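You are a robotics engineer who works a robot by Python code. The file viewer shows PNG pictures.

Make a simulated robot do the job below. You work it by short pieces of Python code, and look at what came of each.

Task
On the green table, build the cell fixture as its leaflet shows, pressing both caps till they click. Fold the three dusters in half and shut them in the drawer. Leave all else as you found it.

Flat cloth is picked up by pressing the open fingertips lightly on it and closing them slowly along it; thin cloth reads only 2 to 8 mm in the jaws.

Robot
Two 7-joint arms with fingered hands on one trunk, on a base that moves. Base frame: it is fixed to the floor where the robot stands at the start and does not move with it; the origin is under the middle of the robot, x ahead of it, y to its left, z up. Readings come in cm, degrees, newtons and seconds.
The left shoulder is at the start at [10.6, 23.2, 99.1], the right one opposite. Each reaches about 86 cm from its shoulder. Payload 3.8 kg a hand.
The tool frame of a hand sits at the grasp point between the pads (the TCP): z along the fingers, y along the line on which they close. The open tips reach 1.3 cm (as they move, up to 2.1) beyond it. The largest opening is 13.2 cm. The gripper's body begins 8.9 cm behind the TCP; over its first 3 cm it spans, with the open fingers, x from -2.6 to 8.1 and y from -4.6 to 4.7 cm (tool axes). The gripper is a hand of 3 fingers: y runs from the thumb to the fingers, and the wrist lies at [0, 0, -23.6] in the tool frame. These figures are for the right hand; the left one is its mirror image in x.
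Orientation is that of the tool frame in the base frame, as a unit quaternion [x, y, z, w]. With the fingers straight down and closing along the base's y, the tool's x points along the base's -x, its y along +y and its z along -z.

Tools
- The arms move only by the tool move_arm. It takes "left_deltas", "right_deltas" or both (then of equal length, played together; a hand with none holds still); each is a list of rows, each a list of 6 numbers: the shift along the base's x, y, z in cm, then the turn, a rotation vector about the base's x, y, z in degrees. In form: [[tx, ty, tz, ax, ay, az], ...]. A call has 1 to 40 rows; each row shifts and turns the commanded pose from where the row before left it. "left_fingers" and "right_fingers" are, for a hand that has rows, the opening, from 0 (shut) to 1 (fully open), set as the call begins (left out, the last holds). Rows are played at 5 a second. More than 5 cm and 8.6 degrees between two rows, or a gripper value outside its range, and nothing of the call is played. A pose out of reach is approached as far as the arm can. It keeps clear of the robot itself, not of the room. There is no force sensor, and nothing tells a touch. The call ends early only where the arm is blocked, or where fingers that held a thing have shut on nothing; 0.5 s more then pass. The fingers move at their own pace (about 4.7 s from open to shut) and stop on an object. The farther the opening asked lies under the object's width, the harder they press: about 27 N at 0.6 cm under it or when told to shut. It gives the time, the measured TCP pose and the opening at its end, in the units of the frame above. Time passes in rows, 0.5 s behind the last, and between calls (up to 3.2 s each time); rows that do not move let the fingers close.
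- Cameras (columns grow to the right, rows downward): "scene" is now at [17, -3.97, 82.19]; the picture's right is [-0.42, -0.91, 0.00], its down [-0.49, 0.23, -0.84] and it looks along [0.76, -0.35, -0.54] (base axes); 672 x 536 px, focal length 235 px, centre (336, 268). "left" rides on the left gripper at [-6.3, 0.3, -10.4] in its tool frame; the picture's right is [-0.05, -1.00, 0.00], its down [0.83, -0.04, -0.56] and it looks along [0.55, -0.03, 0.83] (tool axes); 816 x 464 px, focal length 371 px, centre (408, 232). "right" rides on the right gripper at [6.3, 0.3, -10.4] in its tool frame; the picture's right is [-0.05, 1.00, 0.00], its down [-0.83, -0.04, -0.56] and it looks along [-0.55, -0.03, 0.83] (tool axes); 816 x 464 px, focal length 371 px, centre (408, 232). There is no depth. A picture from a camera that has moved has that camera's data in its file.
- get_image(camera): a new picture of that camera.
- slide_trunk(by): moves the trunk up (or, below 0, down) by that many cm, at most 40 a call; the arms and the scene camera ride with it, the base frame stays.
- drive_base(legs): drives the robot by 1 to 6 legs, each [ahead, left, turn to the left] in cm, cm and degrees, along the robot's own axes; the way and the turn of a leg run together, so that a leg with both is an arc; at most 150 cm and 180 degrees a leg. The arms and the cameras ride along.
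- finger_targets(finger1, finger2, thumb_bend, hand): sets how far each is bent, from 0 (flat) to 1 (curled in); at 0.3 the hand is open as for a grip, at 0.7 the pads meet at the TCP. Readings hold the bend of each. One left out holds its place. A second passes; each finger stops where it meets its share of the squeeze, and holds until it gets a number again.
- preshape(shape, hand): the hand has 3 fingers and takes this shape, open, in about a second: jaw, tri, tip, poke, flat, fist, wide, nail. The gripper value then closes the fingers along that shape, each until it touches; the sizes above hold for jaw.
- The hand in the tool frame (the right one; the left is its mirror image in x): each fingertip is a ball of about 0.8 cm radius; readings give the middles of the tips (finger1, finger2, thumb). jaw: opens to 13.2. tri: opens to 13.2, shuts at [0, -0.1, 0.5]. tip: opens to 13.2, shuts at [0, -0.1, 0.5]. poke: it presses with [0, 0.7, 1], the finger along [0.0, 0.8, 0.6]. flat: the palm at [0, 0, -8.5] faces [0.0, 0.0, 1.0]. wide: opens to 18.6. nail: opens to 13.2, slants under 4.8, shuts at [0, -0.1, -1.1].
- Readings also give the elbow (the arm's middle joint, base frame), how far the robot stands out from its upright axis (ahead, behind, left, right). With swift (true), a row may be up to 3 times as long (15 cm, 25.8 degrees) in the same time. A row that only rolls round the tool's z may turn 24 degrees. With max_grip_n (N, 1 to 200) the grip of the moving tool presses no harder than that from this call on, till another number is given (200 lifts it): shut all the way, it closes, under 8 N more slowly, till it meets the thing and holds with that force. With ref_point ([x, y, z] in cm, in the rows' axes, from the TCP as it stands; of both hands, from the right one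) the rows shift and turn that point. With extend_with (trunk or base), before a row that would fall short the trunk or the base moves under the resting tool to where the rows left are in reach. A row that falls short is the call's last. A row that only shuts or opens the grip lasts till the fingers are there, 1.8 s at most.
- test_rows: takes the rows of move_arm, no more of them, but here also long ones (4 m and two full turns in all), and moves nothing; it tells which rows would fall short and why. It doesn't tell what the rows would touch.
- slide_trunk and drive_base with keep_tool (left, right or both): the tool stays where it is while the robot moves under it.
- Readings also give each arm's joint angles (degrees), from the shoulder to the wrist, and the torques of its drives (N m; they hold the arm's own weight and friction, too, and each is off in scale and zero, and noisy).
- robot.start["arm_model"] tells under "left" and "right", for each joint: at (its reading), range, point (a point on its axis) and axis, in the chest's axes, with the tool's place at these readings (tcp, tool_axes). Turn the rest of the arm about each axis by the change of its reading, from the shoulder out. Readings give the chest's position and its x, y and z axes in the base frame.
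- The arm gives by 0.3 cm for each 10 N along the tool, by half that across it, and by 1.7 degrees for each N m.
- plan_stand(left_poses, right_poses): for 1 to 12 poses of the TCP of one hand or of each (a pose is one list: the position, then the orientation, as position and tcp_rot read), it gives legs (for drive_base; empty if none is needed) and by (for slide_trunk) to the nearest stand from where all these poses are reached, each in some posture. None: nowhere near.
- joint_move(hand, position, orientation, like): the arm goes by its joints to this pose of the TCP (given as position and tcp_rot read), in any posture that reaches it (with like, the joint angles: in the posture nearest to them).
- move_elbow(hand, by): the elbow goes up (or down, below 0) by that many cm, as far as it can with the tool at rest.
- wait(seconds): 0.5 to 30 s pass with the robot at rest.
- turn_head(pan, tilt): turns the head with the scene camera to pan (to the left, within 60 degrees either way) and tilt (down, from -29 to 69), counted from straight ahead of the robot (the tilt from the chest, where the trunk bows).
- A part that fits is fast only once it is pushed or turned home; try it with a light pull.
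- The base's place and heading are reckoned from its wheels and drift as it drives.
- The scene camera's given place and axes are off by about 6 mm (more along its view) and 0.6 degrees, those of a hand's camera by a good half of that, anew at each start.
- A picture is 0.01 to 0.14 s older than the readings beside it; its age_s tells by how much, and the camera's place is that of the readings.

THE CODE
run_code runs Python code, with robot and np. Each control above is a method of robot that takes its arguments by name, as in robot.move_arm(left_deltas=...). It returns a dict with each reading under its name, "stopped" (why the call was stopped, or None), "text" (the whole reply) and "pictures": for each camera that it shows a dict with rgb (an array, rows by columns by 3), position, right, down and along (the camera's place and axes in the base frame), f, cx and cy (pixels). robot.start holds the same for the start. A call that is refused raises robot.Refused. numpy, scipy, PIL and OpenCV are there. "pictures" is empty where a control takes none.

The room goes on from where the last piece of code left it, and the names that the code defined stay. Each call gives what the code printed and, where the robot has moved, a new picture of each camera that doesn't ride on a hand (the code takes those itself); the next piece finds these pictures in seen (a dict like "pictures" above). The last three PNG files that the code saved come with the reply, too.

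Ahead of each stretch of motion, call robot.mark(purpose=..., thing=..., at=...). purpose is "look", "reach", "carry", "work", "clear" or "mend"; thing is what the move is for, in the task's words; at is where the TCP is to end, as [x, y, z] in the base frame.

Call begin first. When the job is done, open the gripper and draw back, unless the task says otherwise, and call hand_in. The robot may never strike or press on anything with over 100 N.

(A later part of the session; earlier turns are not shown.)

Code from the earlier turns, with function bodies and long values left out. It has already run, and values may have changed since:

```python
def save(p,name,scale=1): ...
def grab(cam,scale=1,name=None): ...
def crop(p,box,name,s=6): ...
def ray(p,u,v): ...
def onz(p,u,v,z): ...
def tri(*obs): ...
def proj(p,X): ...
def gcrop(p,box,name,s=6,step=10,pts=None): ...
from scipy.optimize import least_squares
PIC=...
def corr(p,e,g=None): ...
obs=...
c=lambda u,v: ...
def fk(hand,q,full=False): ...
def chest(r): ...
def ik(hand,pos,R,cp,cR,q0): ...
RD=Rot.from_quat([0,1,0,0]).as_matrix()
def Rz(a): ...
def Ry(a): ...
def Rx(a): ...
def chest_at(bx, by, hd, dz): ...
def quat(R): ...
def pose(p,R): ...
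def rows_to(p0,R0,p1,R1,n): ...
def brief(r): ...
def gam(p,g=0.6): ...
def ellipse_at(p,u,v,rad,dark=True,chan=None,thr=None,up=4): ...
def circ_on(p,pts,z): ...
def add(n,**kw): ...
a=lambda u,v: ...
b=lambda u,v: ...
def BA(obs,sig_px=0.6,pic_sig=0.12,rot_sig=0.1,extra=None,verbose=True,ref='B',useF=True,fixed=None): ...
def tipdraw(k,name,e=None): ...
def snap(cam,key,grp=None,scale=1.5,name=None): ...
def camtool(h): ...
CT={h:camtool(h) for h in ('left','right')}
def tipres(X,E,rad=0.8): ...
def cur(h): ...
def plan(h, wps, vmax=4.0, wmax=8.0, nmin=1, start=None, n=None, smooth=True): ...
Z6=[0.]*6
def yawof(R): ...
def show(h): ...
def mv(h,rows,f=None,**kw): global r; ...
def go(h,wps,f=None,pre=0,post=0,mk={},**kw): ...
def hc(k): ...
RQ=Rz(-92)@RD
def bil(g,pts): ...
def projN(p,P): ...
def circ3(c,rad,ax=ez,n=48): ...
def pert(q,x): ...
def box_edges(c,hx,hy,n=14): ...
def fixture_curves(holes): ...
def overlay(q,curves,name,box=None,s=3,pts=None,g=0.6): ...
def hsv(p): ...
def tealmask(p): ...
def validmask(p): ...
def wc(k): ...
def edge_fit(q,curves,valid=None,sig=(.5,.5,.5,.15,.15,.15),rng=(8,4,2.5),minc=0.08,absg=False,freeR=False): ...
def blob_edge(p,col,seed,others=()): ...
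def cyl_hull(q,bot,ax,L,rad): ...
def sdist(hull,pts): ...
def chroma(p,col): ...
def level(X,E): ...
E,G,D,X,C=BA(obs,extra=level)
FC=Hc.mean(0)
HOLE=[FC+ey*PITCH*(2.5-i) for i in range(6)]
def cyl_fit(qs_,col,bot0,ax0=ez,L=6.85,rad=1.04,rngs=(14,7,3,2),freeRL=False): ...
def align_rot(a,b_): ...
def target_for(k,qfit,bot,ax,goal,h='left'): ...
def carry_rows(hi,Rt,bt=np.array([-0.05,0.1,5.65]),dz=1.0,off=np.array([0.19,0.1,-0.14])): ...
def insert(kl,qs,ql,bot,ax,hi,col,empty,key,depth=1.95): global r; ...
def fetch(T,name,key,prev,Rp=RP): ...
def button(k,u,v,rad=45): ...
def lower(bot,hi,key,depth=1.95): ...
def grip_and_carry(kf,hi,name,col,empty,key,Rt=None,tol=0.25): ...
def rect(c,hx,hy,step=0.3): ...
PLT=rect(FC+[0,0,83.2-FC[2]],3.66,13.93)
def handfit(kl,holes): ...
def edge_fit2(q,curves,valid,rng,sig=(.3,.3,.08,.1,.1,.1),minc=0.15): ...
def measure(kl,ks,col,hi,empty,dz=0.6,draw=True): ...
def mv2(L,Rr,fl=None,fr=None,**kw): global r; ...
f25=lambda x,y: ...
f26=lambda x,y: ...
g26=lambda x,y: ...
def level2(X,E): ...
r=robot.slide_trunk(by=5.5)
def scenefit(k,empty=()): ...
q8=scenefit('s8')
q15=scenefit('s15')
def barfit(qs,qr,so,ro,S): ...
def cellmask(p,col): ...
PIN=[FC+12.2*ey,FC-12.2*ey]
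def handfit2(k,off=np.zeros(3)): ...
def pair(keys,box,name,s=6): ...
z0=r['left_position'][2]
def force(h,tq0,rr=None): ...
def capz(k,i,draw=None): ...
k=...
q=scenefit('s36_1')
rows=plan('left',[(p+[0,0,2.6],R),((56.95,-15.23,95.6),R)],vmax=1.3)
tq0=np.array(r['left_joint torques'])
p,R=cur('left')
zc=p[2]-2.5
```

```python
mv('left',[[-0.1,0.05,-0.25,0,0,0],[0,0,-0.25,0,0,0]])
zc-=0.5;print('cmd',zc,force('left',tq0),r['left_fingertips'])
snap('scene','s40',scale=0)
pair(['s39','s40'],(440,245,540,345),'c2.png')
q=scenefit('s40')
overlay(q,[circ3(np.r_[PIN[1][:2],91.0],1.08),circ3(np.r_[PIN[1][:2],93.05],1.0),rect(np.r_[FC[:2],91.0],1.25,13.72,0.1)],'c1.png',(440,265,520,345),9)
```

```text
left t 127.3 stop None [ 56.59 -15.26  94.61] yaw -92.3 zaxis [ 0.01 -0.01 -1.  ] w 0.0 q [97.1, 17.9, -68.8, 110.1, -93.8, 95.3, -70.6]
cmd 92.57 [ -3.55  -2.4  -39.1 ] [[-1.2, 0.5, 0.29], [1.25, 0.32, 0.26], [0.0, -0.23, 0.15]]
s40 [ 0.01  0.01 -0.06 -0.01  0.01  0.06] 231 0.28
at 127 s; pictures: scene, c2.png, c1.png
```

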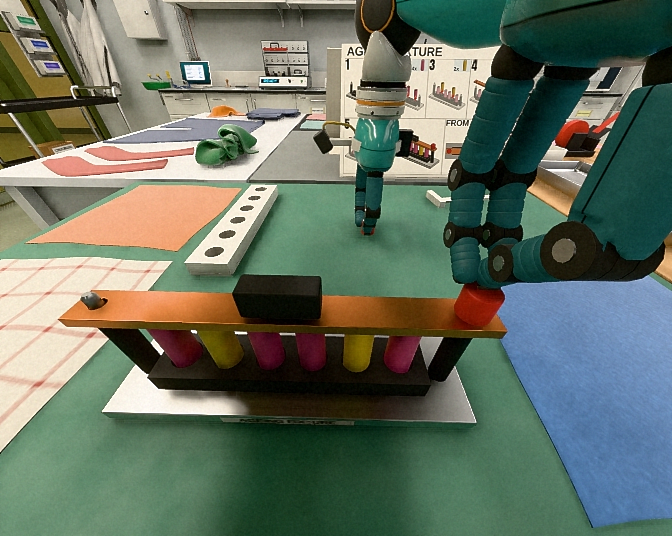

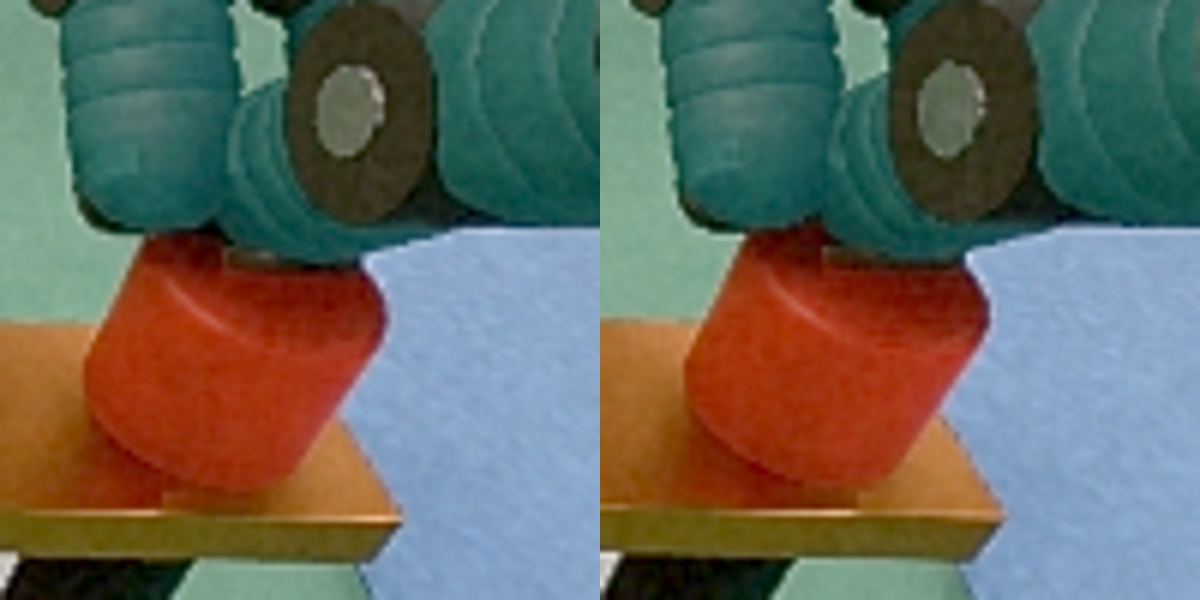

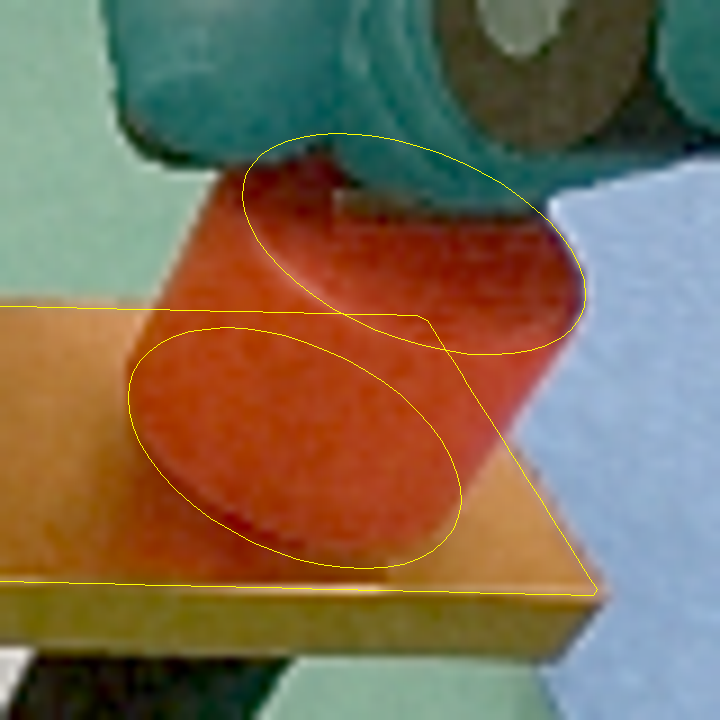

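```python
robot.mark(purpose="work", thing="first red cap, check with a light pull", at=[55.9,-15.2,93.3])
mv('left',[[0,0,1.0,0,0,0],[0,0,1.2,0,0,0],[0,0,0.6,0,0,0]])
p,R=cur('left')
mv('left',plan('left',[((55.9,-15.2,95.3),R)],nmin=6),f=0.26)
p,R=cur('left')
go('left',[((55.9,-15.2,93.0),R)],vmax=1.2)
mv('left',[Z6]*3,f=0,max_grip_n=4);print(r['left_fingertips'])
snap('scene','s41',scale=0);tq0=np.array(r['left_joint torques']);z41=r['left_position'][2]
mv('left',[[0,0,0.15,0,0,0],[0,0,0.15,0,0,0]]);print(force('left',tq0),r['left_position'][2]-z41)
snap('scene','s42',scale=0);capz('s41',1);capz('s42',1)
pair(['s41','s42'],(430,255,530,385),'c2.png')
```

```text
left t 129.1 stop None [ 56.39 -15.16  95.32] yaw -92.4 zaxis [-0. -0. -1.] w 0.0 q [98.0, 18.0, -68.1, 110.3, -92.2, 96.0, -70.2]
left t 131.0 stop None [ 55.87 -15.16  95.32] yaw -92.4 zaxis [-0. -0. -1.] w 3.43 q [98.1, 17.7, -68.1, 111.0, -92.2, 96.1, -69.3]
left t 132.7 stop None [ 55.87 -15.17  93.13] yaw -92.4 zaxis [-0. -0. -1.] w 3.43 q [96.2, 17.3, -70.5, 110.9, -94.8, 94.4, -69.5]
left t 134.3 stop None [ 55.88 -15.24  93.06] yaw -92.4 zaxis [-0. -0. -1.] w 1.29 q [96.2, 17.2, -70.6, 110.8, -94.9, 94.4, -69.5]
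[[-1.2, 1.6, 0.52], [1.18, 1.62, 0.57], [-0.07, -1.5, 0.4]]
left t 135.2 stop None [ 55.87 -15.24  93.22] yaw -92.4 zaxis [-0. -0. -1.] w 1.29 q [96.3, 17.2, -70.4, 110.8, -94.6, 94.5, -69.5]
[0.18 1.06 4.82] 0.1599999999999966
s41 [ 0.01  0.02 -0.06 -0.01  0.01  0.05] 229 0.3
s41 top edge v 278.4 cap top z 93.18
s42 [ 0.02  0.01 -0.06 -0.01  0.    0.06] 220 0.23
s42 top edge v 279.2 cap top z 93.12
at 135 s; pictures: scene, c2.png
```

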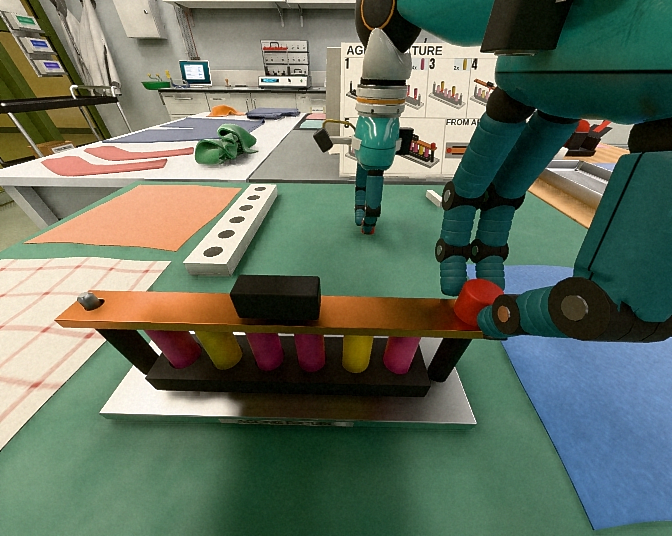

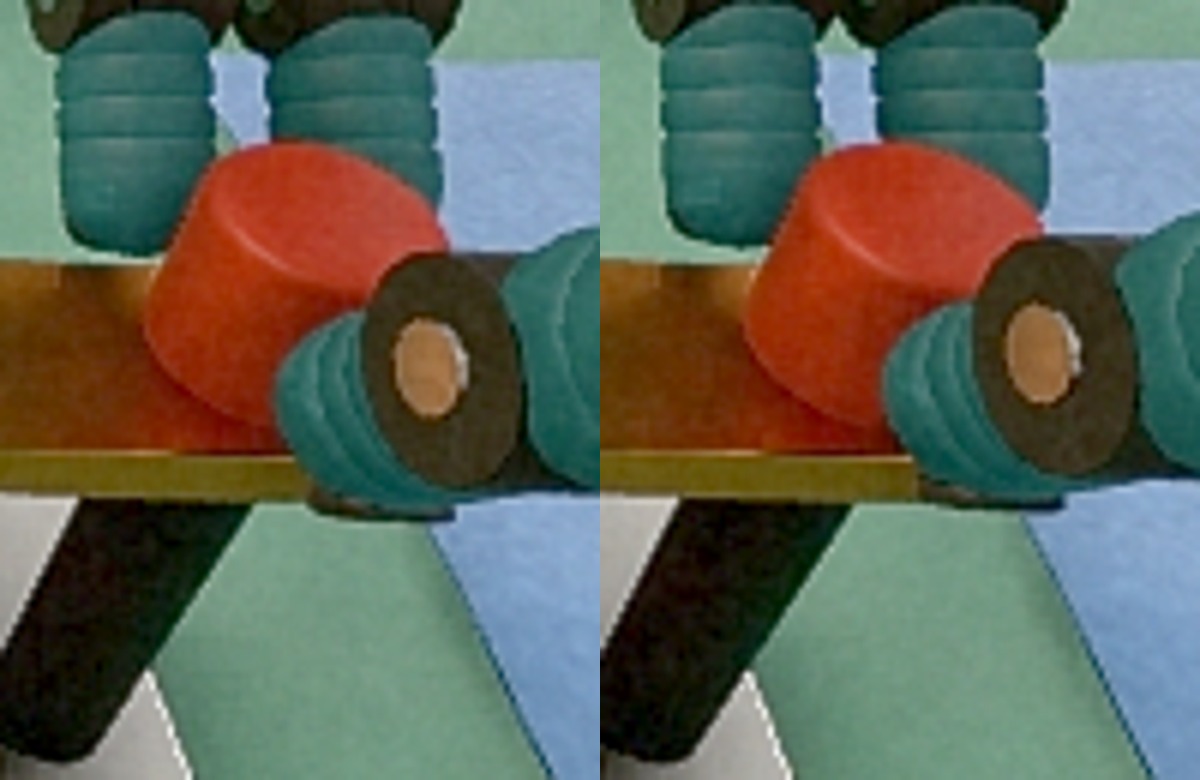

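```python
qT=corr(CT['right'],E['right']);qT['rgb']=PIC['r33']['rgb']
cb,ca,cL,cr,TT,e_=cyl_fit([qT],'red',np.array([-0.2,0.1,-0.15]),L=1.9,rad=1.08,rngs=(7,4,3,2));print('right cap in tool',cb,ca,cb+ca*cL,e_,len(TT[0]))
robot.mark(purpose="clear", thing="first red cap", at=[62,32,101])
mv('left',[Z6]*2,f=0.3)
pL,RL=cur('left');pR,RR=cur('right')
RC=Rz(88)@RD
robot.mark(purpose="carry", thing="second red cap onto the left pin", at=[57.0,9.3,92.7])
L=plan('left',[(pL+[0,0,3.2],RL),(pL+[3,6,6],Rz(-85)@RD),((62,34,102),Rz(-5)@RD)],vmax=4.2)
mid=cb+ca*cL/2
T=PIN[0]+[0,0,0.45]-np.array([0.03,0.17,0.19])-RQ@np.array([mid[0],mid[1],1.75]);print(T)
Rr=[Z6]*3+plan('right',[(pR+[0,0,3],RQ),((77,-9,95),RQ),((60,7,96.5),RQ),(T,RQ)],vmax=2.6)
print(len(L),len(Rr))
mv2(L,Rr,max_grip_n=16)
snap('right','r43');snap('scene','s43',scale=2)
```

```text
right cap in tool [-0.14  0.13 -0.1 ] [-0.02 -0.02  1.  ] [-0.17  0.09  1.8 ] 0.1746902357577741 39
left t 136.5 stop None [ 55.89 -15.23  93.36] yaw -92.4 zaxis [-0. -0. -1.] w 3.86 q [96.4, 17.3, -70.3, 110.8, -94.5, 94.6, -69.5]
[57.02  9.3  94.06]
15 20
left t 140.9 stop None [ 61.97  34.02 101.98] yaw -4.9 zaxis [-0.  0. -1.] w 3.86 q [71.6, 111.3, -54.6, 123.6, -71.5, 84.2, -60.7]
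right t 140.9 stop None [56.98  9.26 94.07] yaw -92.3 zaxis [-0.  0. -1.] w 1.25 q [100.3, 7.1, -69.3, 95.9, 85.2, -94.9, 109.8]
at 141 s; pictures: scene, right.png, scene.png
```

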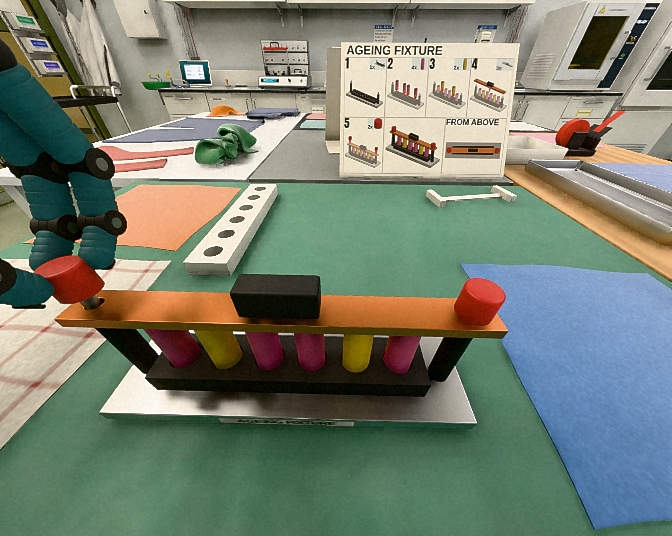

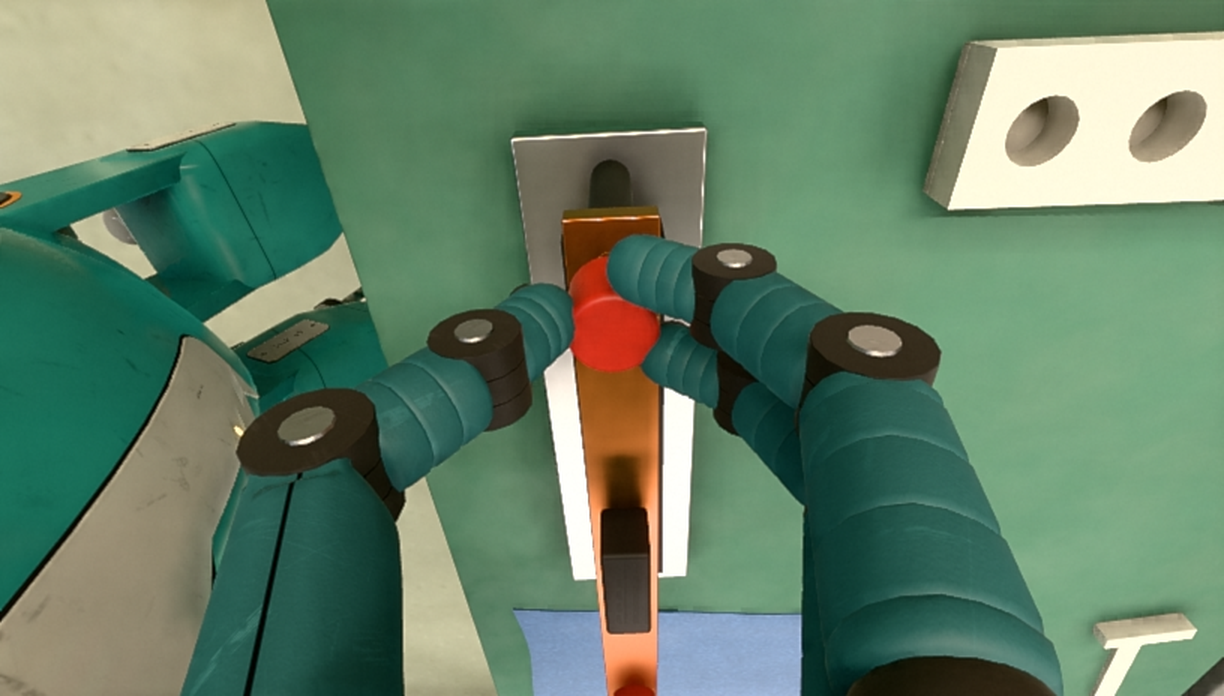

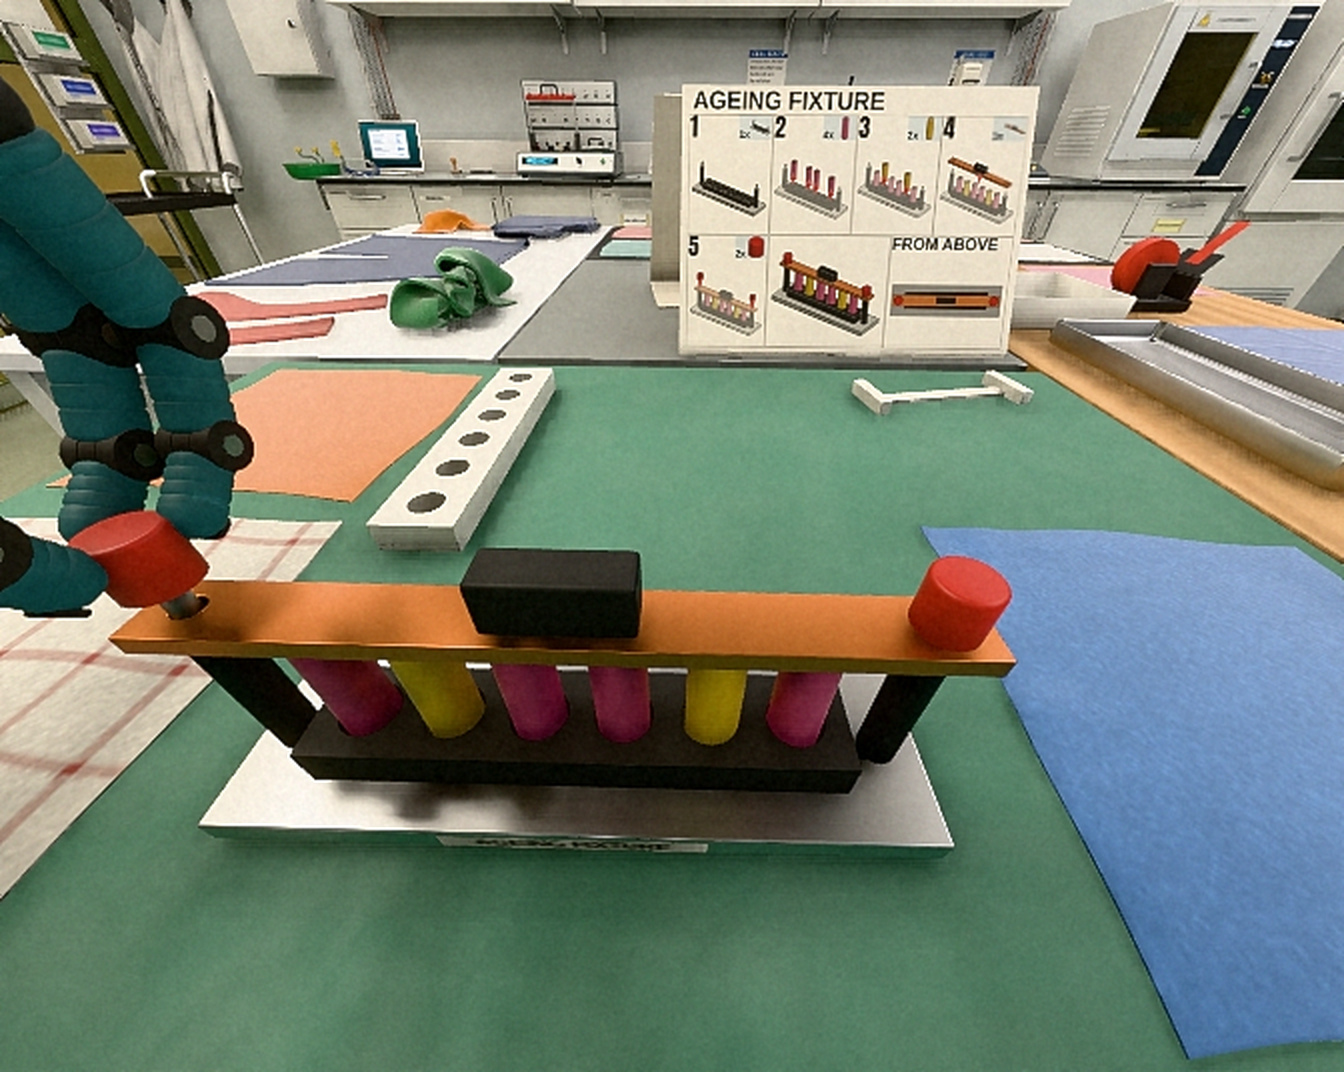

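```python
ZB=91.03;BAR=rect(np.r_[FC[:2],ZB],1.25,13.72)
qr,Tr=handfit2('r43');qs=scenefit('s43')
cb,ca,cL,cr,TT,e_=cyl_fit([qs,qr],'red',PIN[0]+[0,0,0.45],L=1.9,rad=1.08,rngs=(7,4,3,2))
print('cap bottom - pin top',cb-PIN[0],np.degrees(ca[:2]),cL,cr,e_,'mid',cb+ca*cL/2-PIN[0],[len(t) for t in TT])
overlay(qs,[cyl_hull(qs,cb,ca,cL,cr),BAR,circ3(PIN[0],.25),circ3(PIN[0]-[0,0,1.02],.49)],'c1.png',(20,240,130,340),7,TT[0])
overlay(qr,[cyl_hull(qr,cb,ca,cL,cr),BAR,PLT,circ3(PIN[0],.4)],'c2.png',(320,70,500,300),4.5,np.vstack([TT[1],Tr]))
```

```text
r43 [-0.34  0.03 -0.54 -0.79 -0.93  0.07] 244 0.3
s43 [ 0.02  0.01 -0.07 -0.    0.01  0.06] 270 0.25
cap bottom - pin top [0.23 0.18 0.28] [-16.45  -7.6 ] 1.901987777173884 1.0804169664029997 0.4769595592272652 mid [-0.04  0.05  1.18] [25, 25]
at 141 s; pictures: c1.png, c2.png
```

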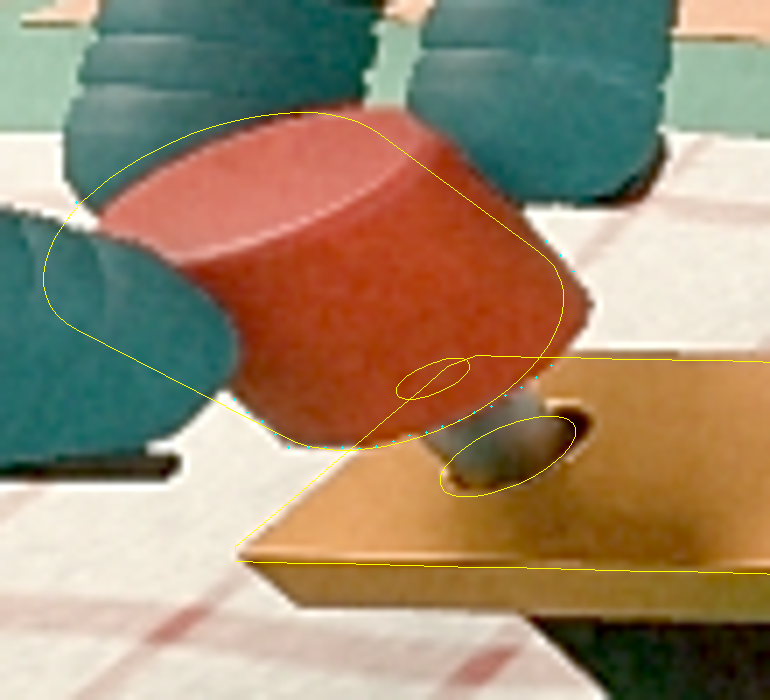

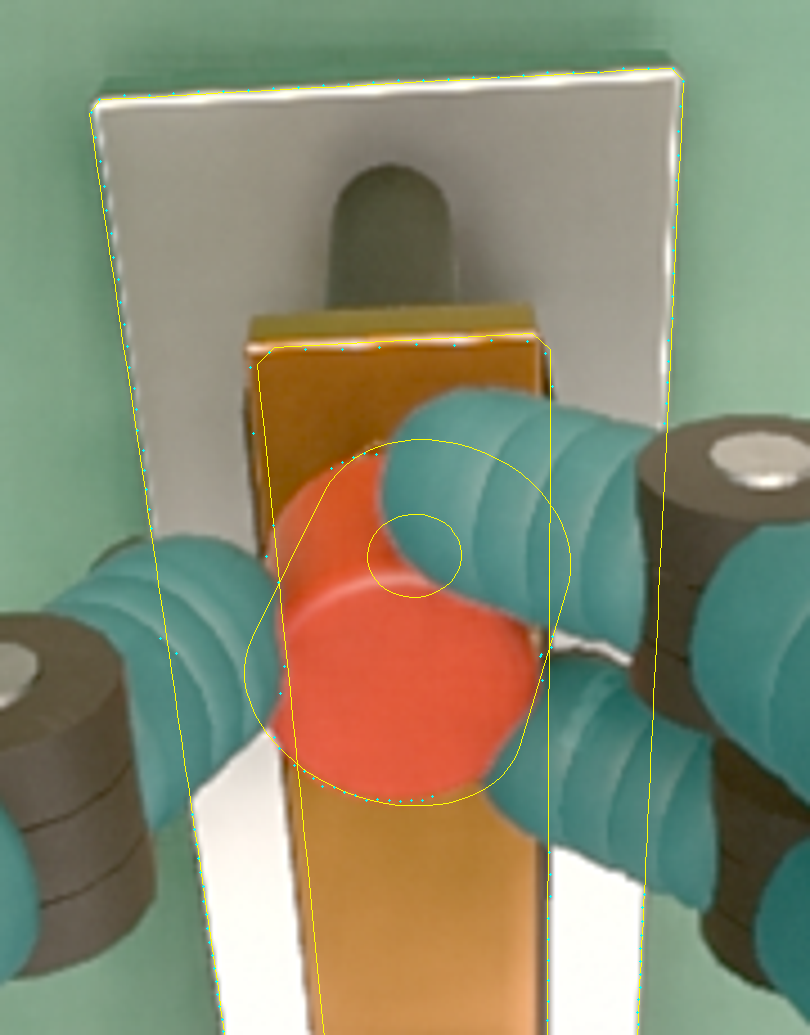

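```python
fs=lambda x,y:(20+x/7,240+y/7);fr_=lambda x,y:(320+x/4.5,70+y/4.5)
add('plFL',r43=fr_(91,103),s43=b(199,826));add('plBL',r43=fr_(682,69));add('plFR',r43=a(573,579),s43=b(953,849));add('plBR',r43=a(686,575))
add('rkR',r43=a(997,42),s43=b(453,530));add('b1',r43=a(513,610),s43=b(1188,1058))
add('BNL',r43=fr_(247,350),s43=fs(235,556));add('BFL',r43=fr_(538,336))
add('stA',r43=a(1094,631),s43=b(880,404))
del obs['stA']
add('rkL',r43=a(949,210),s43=b(366,527),s3=(408/2.5,140+191/2.5),l4=a(534,254))
E3,G3,D3,X3,C3=BA(obs,extra=level2,verbose=False)
print(E3['right'],D3['armoff'],G3['r43'],G3['s43'])
for n in ['plFL','plBL','plFR','plBR','rkR','rkL','b1','BNL','h1','h6','pinL']: print(n,X3[n],{k:(proj(C3[k],X3[n])-uv).round(1).tolist() for k,uv in obs[n].items() if k in('r43','s43')})
FC3=np.mean([X3['h%d'%i] for i in range(1,7)],0);e3=X3['h1']-X3['h6'];e3/=np.linalg.norm(e3);PL3=FC3+12.2*e3;PL3[2]=FC3[2]+6.79
ps_=np.array([fs(*x) for x in [(100,215),(200,150),(300,113),(370,104),(480,165),(540,230),(592,300),(580,335),(540,375),(440,425),(340,447),(285,443),(235,395)]])
pr_=np.array([fr_(*x) for x in [(380,455),(320,475),(280,515),(268,560),(272,720),(300,765),(350,793),(400,801),(450,793),(480,778),(538,670)]])
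def f(x):
    ax=np.r_[x[3:5],1];ax/=np.linalg.norm(ax)
    return np.r_[sdist(cyl_hull(C3['s43'],x[:3],ax,x[5],x[6]),ps_)/.6,sdist(cyl_hull(C3['r43'],x[:3],ax,x[5],x[6]),pr_)/.6,x[3:5]/.06,(x[5]-1.88)/.08,(x[6]-1.08)/.03]
s=least_squares(f,np.r_[PL3+[0,0,.4],0,0,1.88,1.08]);x=s.x;print(x[:3]-PL3,np.degrees(x[3:5]),x[5:],np.abs(s.fun).max())
ax=np.r_[x[3:5],1];ax/=np.linalg.norm(ax)
overlay(C3['s43'],[cyl_hull(C3['s43'],x[:3],ax,x[5],x[6]),circ3(PL3,.25),circ3(PL3-[0,0,1.02],.4)],'c1.png',(20,240,130,340),7,ps_)
overlay(C3['r43'],[cyl_hull(C3['r43'],x[:3],ax,x[5],x[6]),circ3(PL3,.4),circ3(PL3-[0,0,8.85],.75)],'c2.png',(320,70,500,300),4.5,pr_)
```

```text
[ 0.02 -0.05 -0.48 -0.11  0.55  0.11 -0.  ] {'left': array([ 0.43, -0.07, -0.33]), 'right': array([ 0.24, -0.01,  0.13]), 'scene': array([0., 0., 0.])} [-0.05 -0.08  0.01 -0.04 -0.02 -0.01] [ 0.02  0.01 -0.01 -0.    0.03 -0.02]
plFL [53.76 11.02 83.05] {'r43': [0.6, 0.1], 's43': [-0.2, -0.1]}
plBL [61.13 10.79 83.02] {'r43': [-1.0, -0.0]}
plFR [ 52.69 -16.79  83.04] {'r43': [0.4, -0.1], 's43': [-0.2, -0.5]}
plBR [ 60.05 -17.12  83.03] {'r43': [-0.2, 0.4]}
rkR [70.42  7.26 83.81] {'r43': [-34.5, 108.8], 's43': [-1.7, -1.3]}
rkL [69.23 11.5  84.55] {'r43': [1.4, -77.0], 's43': [1.1, 1.9]}
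b1 [ 47.54 -21.87  81.85] {'r43': [0.0, -0.1], 's43': [0.0, 0.2]}
BNL [56.21 10.57 90.98] {'r43': [0.1, 0.1], 's43': [-0.1, 0.1]}
h1 [57.23  5.45 85.07] {}
h6 [ 56.58 -11.54  85.08] {}
pinL [57.43  9.13 91.79] {}
[ 0.03 -0.17  0.37] [ 0.58 -1.11] [1.92 1.08] 1.7156129343452895
at 141 s; pictures: c1.png, c2.png
```

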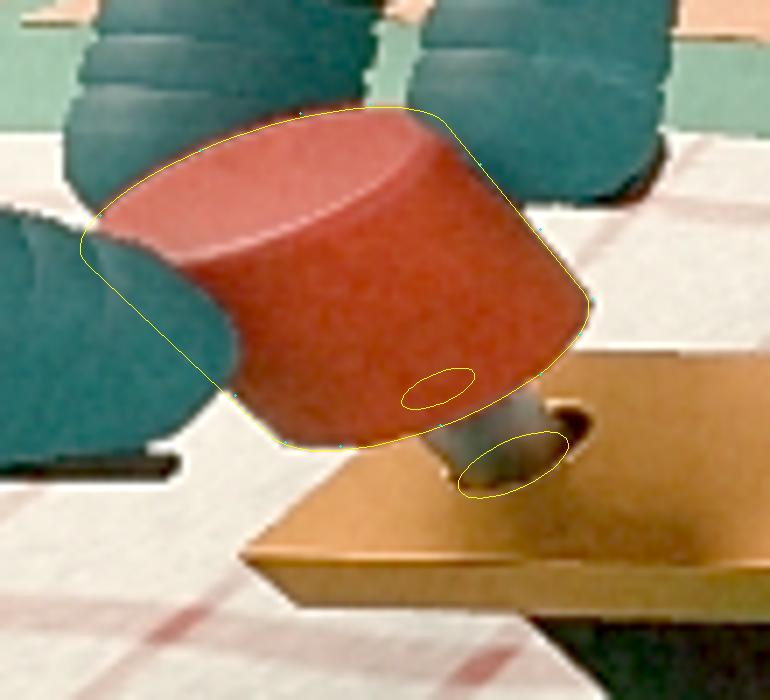

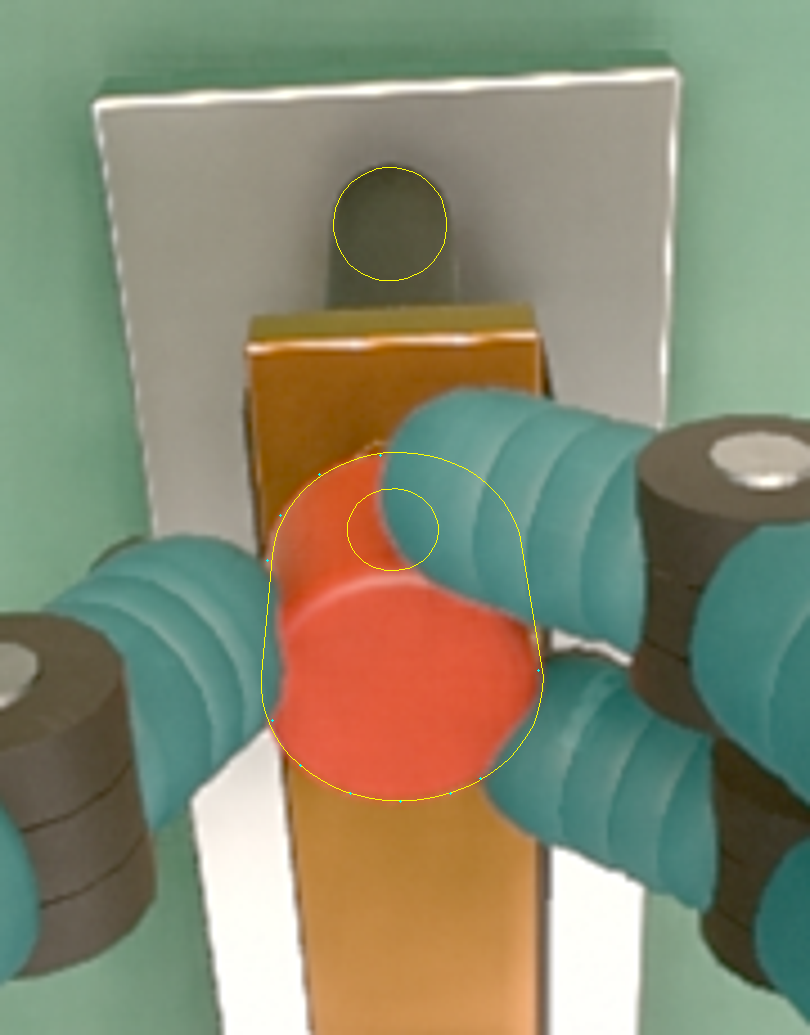

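```python
add('rkR',r43=a(949,210));add('rkL',r43=a(997,42))
add('pinL',s15=(83,294.9));add('pinR',s8=(477.6,303.0))
for k,qq in (('s15',q15),('s8',q8)):
    for i in (4,5): add('h%d'%(i+1),**{k:proj(qq,HOLE[i])})
    add('plFL',**{k:b(200,826)});add('plFR',**{k:b(952,849)});add('b1',**{k:b(1187,1058)})
E3,G3,D3,X3,C3=BA(obs,extra=level2,verbose=False)
print(E3['right'],D3['armoff'],G3['r43'],G3['s43'])
for n in ['plFL','plBL','plFR','plBR','rkR','rkL','b1','BNL','h1','h6','pinL','pinR']: print(n,X3[n],{k:(proj(C3[k],X3[n])-uv).round(1).tolist() for k,uv in obs[n].items() if k in('r43','s43','s15','s8')})
FC3=np.mean([X3['h%d'%i] for i in range(1,7)],0);e3=X3['h1']-X3['h6'];e3/=np.linalg.norm(e3);PL3=FC3+12.2*e3;PL3[2]=FC3[2]+6.79
s=least_squares(f,np.r_[PL3+[0,0,.4],0,0,1.88,1.08]);x=s.x;print(PL3,x[:3]-PL3,x[:3]-X3['pinL'],np.degrees(x[3:5]),x[5:],np.abs(s.fun).max())
```

```text
[ 0.01 -0.07 -0.44 -0.18  0.61  0.15 -0.  ] {'left': array([ 0.38, -0.08, -0.32]), 'right': array([ 0.21, -0.03,  0.01]), 'scene': array([0., 0., 0.])} [-0.08 -0.14 -0.06 -0.15 -0.03 -0.07] [-0.01  0.01  0.02  0.07  0.    0.  ]
plFL [53.73 10.95 83.11] {'r43': [0.1, -0.2], 's43': [0.5, 0.1], 's15': [-0.9, -0.2], 's8': [-0.0, -0.0]}
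plBL [61.07 10.73 83.07] {'r43': [-0.4, -0.6]}
plFR [ 52.68 -16.78  83.08] {'r43': [0.4, 0.2], 's43': [-0.1, -0.2], 's15': [0.2, -0.4], 's8': [0.2, -0.3]}
plBR [ 60.03 -17.14  83.07] {'r43': [0.2, 0.7]}
rkR [70.39  7.04 83.85] {'r43': [-0.7, -0.6], 's43': [0.2, -1.0]}
rkL [70.63 12.73 83.77] {'r43': [0.1, 1.0], 's43': [-0.4, -0.0]}
b1 [ 47.56 -21.86  81.88] {'r43': [0.1, -0.1], 's43': [-0.0, 0.2], 's15': [0.2, 0.1], 's8': [0.1, 0.0]}
BNL [56.18 10.54 91.05] {'r43': [0.2, 0.1], 's43': [-0.2, 0.2]}
h1 [57.2   5.41 85.11] {}
h6 [ 56.57 -11.55  85.12] {'s15': [-0.4, 0.0], 's8': [0.0, -0.1]}
pinL [57.41  9.09 91.83] {'s15': [0.9, 0.4]}
pinR [ 56.54 -15.25  91.83] {'s8': [-0.3, 0.4]}
[57.34  9.12 91.9 ] [ 0.06 -0.13  0.37] [-0.01 -0.1   0.45] [-1.4  -0.69] [1.89 1.09] 2.9012486072208246
at 141 s; pictures: none, as the robot has not moved
```

```python
del obs['rkL']
robot.mark(purpose="work", thing="second red cap, press onto the left pin", at=[56.95,9.4,92.6])
tq0=np.array(r['right_joint torques']);z0=r['right_position'][2]
mv('right',[[-0.05,0.13,-0.05,0,0,0],[0,0,-0.15,0,0,0],[0,0,-0.2,0,0,0],[0,0,-0.2,0,0,0],[0,0,-0.2,0,0,0],[0,0,-0.2,0,0,0]])
print(force('right',tq0),r['right_fingertips'])
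snap('right','r44',scale=0);snap('scene','s44',scale=0);capz('s43',0);capz('s44',0)
pair(['s43','s44'],(20,240,130,340),'c1.png');pair(['r43','r44'],(340,110,470,280),'c2.png',5)
```

```text
right t 142.5 stop None [56.91  9.41 93.03] yaw -92.1 zaxis [-0.  0. -1.] w 1.25 q [99.4, 6.6, -70.3, 95.6, 84.1, -94.2, 109.6]
[-1.67 -0.14 -0.51] [[1.23, 0.87, 0.5], [-1.22, 1.45, 0.47], [0.05, -1.41, 0.38]]
s43 [ 0.02  0.01 -0.07 -0.    0.01  0.06] 270 0.25
s43 top edge v 254.6 cap top z 94.35
s44 [ 0.02  0.01 -0.07 -0.    0.01  0.05] 263 0.25
s44 top edge v 267.9 cap top z 93.33
at 142 s; pictures: scene, c1.png, c2.png
```

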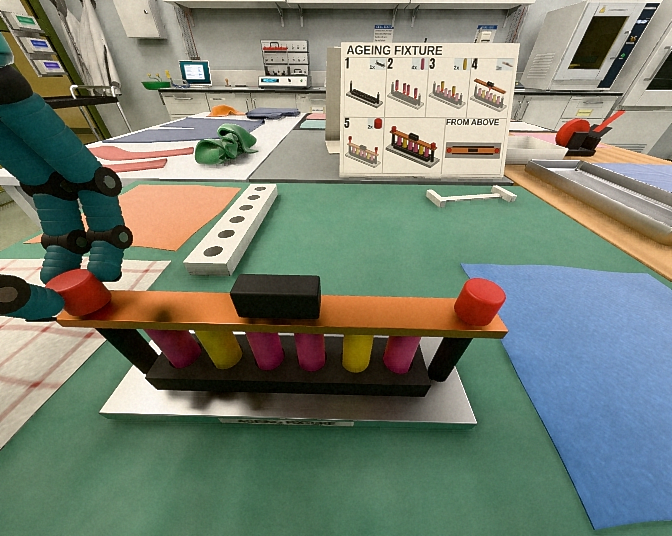

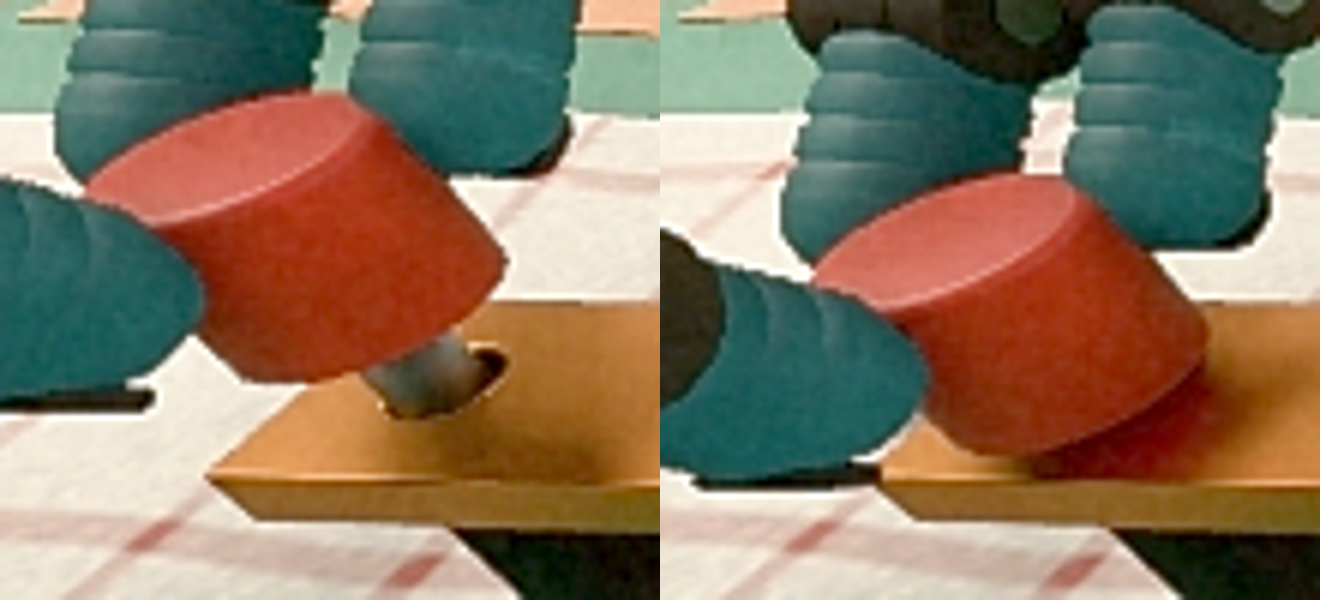

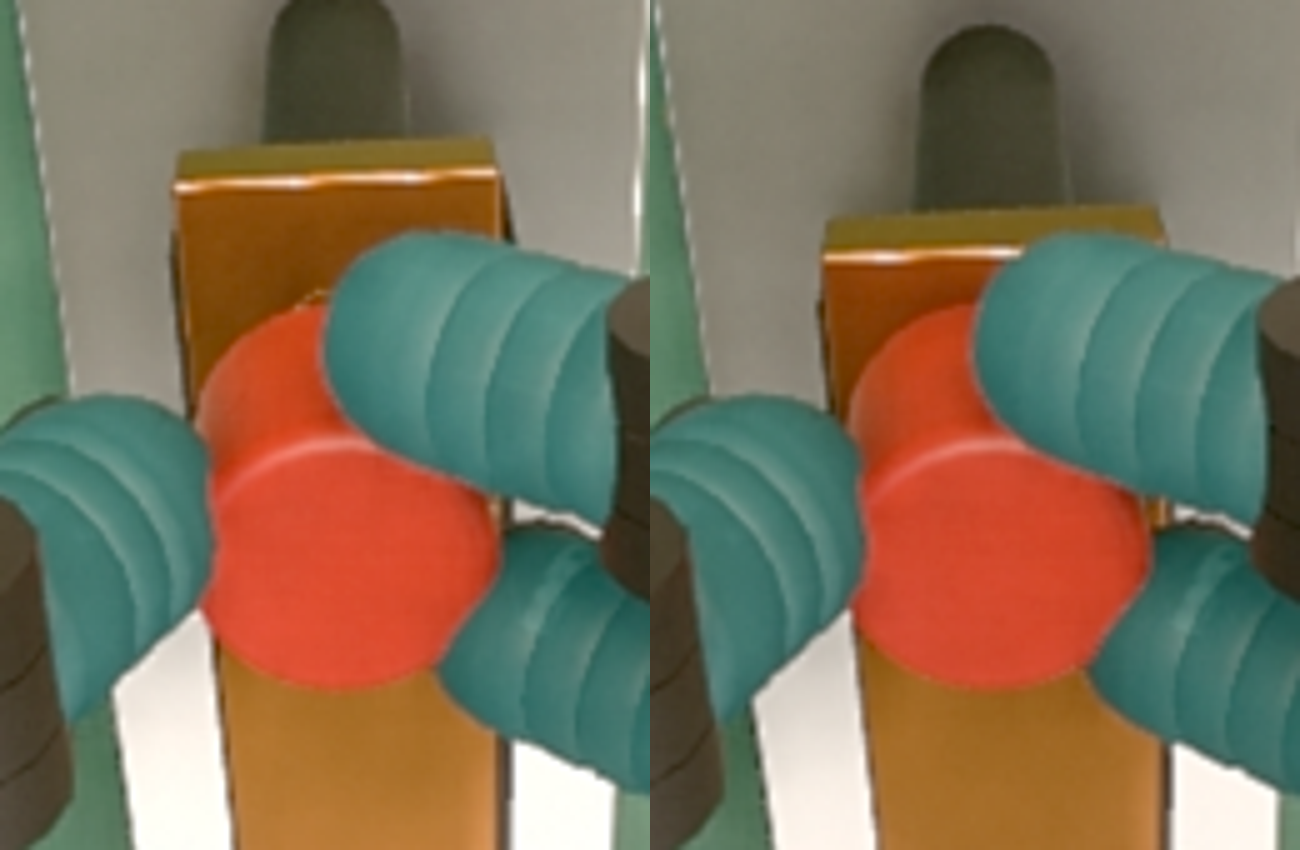

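```python
tq0=np.array(r['right_joint torques']);z0=r['right_position'][2]
mv('right',[Z6]+[[0,0,-0.25,0,0,0]]*8,f=0,max_grip_n=200)
print('cmd',z0-2.0,force('right',tq0),r['right_fingertips'])
snap('right','r45',scale=0);snap('scene','s45',scale=0);capz('s45',0);capz('s45',1)
pair(['s44','s45'],(20,240,130,340),'c1.png');pair(['r44','r45'],(340,110,470,280),'c2.png',5)
```

```text
right t 144.6 stop None [56.87  9.52 92.49] yaw -91.9 zaxis [ 0.    0.01 -1.  ] w 1.6 q [98.8, 6.4, -70.8, 95.4, 83.2, -93.6, 109.4]
cmd 91.03 [  2.36   2.19 -33.92] [[1.15, 0.66, 0.16], [-1.18, 1.66, 0.29], [0.01, -1.24, 0.26]]
s45 [ 0.02  0.02 -0.07 -0.01  0.01  0.04] 285 0.24
s45 top edge v 271.1 cap top z 93.06
s45 [ 0.02  0.02 -0.07 -0.01  0.01  0.04] 285 0.24
s45 top edge v 277.9 cap top z 93.12
at 145 s; pictures: scene, c1.png, c2.png
```

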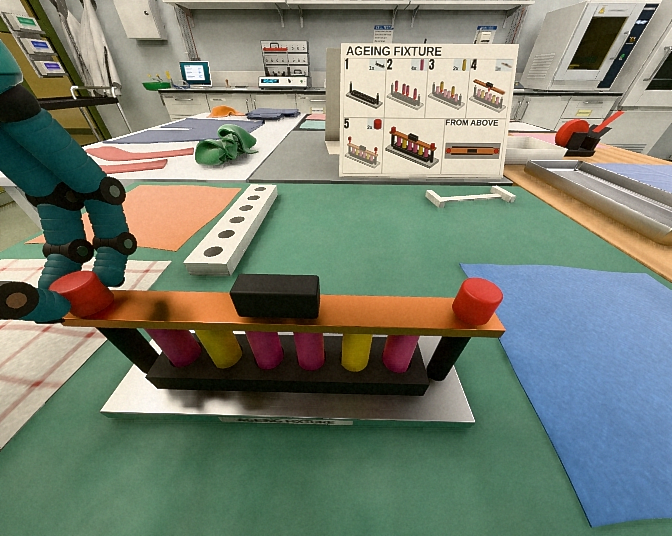

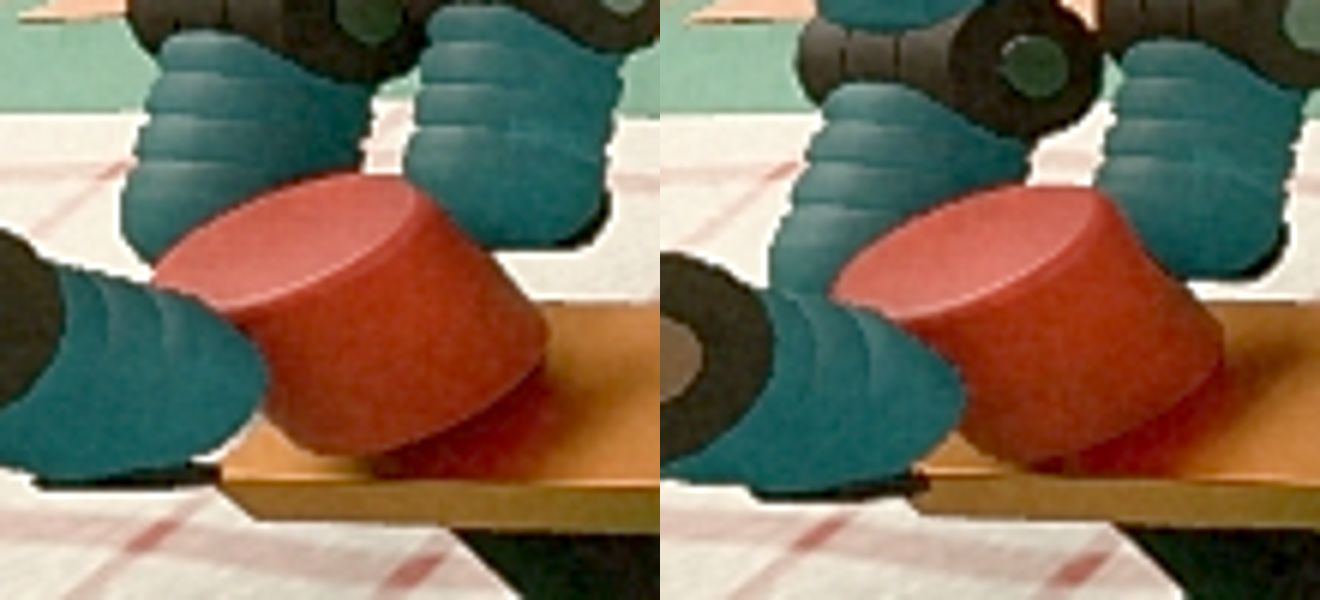

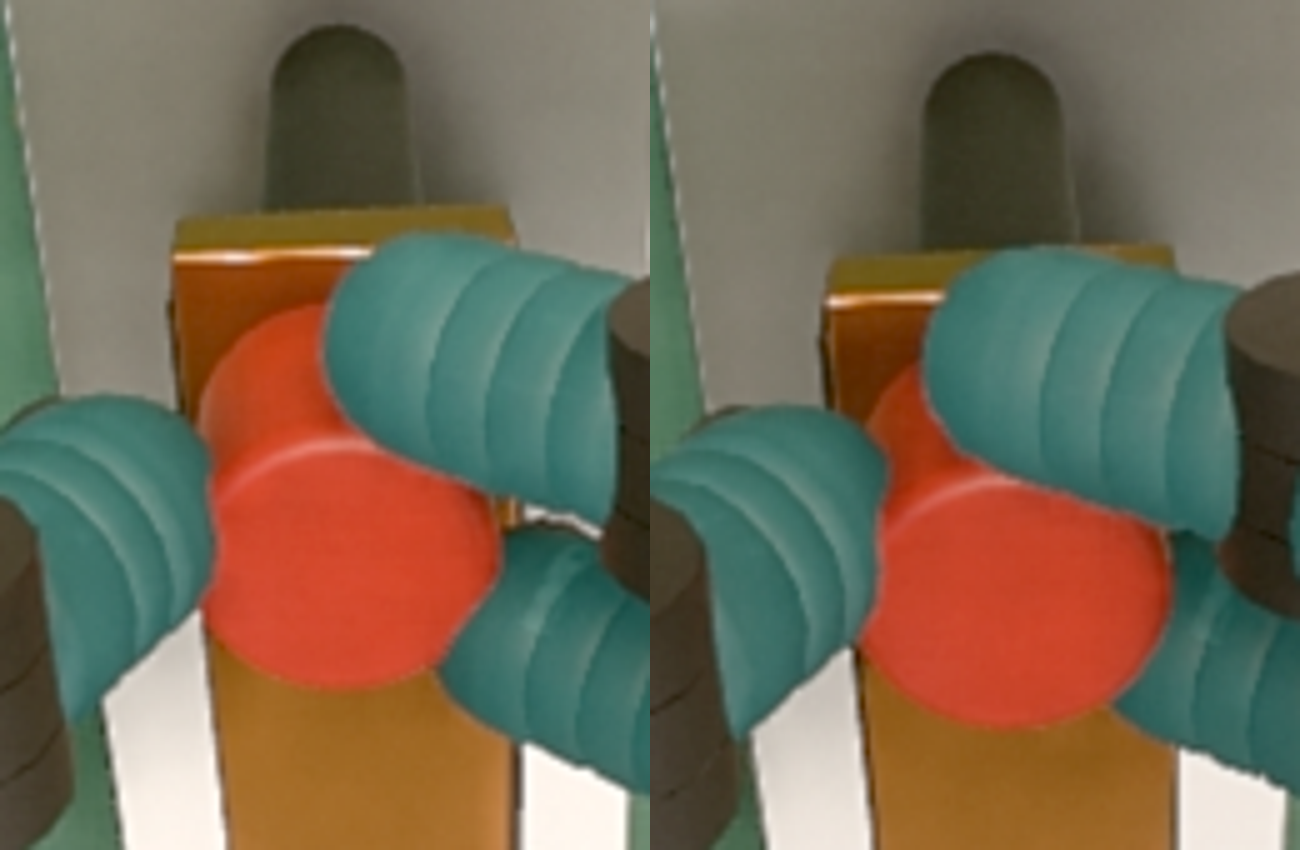

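```python
robot.mark(purpose="work", thing="second red cap, check with a light pull", at=[56.9,9.4,92.95])
mv('right',[[0,0,0.6,0,0,0],[0,0,0.55,0,0,0],[0,0,0.4,0,0,0]]+[Z6]*2,f=0,max_grip_n=4);print(force('right',tq0),r['right_fingertips'])
snap('scene','s46',scale=0);tq1=np.array(r['right_joint torques']);z1=r['right_position'][2]
mv('right',[[0,0,0.2,0,0,0],[0,0,0.2,0,0,0]]);print(force('right',tq1),force('right',tq0),r['right_position'][2]-z1)
snap('scene','s47',scale=0);capz('s46',0);capz('s47',0);capz('s47',1)
pair(['s46','s47'],(20,250,130,380),'c1.png')
```

```text
right t 145.9 stop None [56.9   9.52 92.79] yaw -91.9 zaxis [ 0.    0.01 -1.  ] w 1.25 q [99.1, 6.4, -70.4, 95.5, 83.6, -94.1, 109.6]
[ 1.15 -1.66 -3.59] [[1.24, 0.78, 0.42], [-1.25, 1.73, 0.49], [-0.01, -1.45, 0.3]]
right t 146.5 stop None [56.91  9.51 92.91] yaw -91.9 zaxis [-0.  0. -1.] w 1.17 q [99.2, 6.5, -70.2, 95.6, 83.8, -94.2, 109.6]
[ 0.11 -1.84  7.67] [ 1.27 -3.51  4.08] 0.11999999999999034
s46 [ 0.02  0.01 -0.07 -0.    0.01  0.05] 267 0.25
s46 top edge v 271.2 cap top z 93.05
s47 [ 0.02  0.01 -0.07 -0.01  0.02  0.05] 267 0.27
s47 top edge v 271.1 cap top z 93.06
s47 [ 0.02  0.01 -0.07 -0.01  0.02  0.05] 267 0.27
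s47 top edge v 278.1 cap top z 93.14
at 147 s; pictures: scene, c1.png
```

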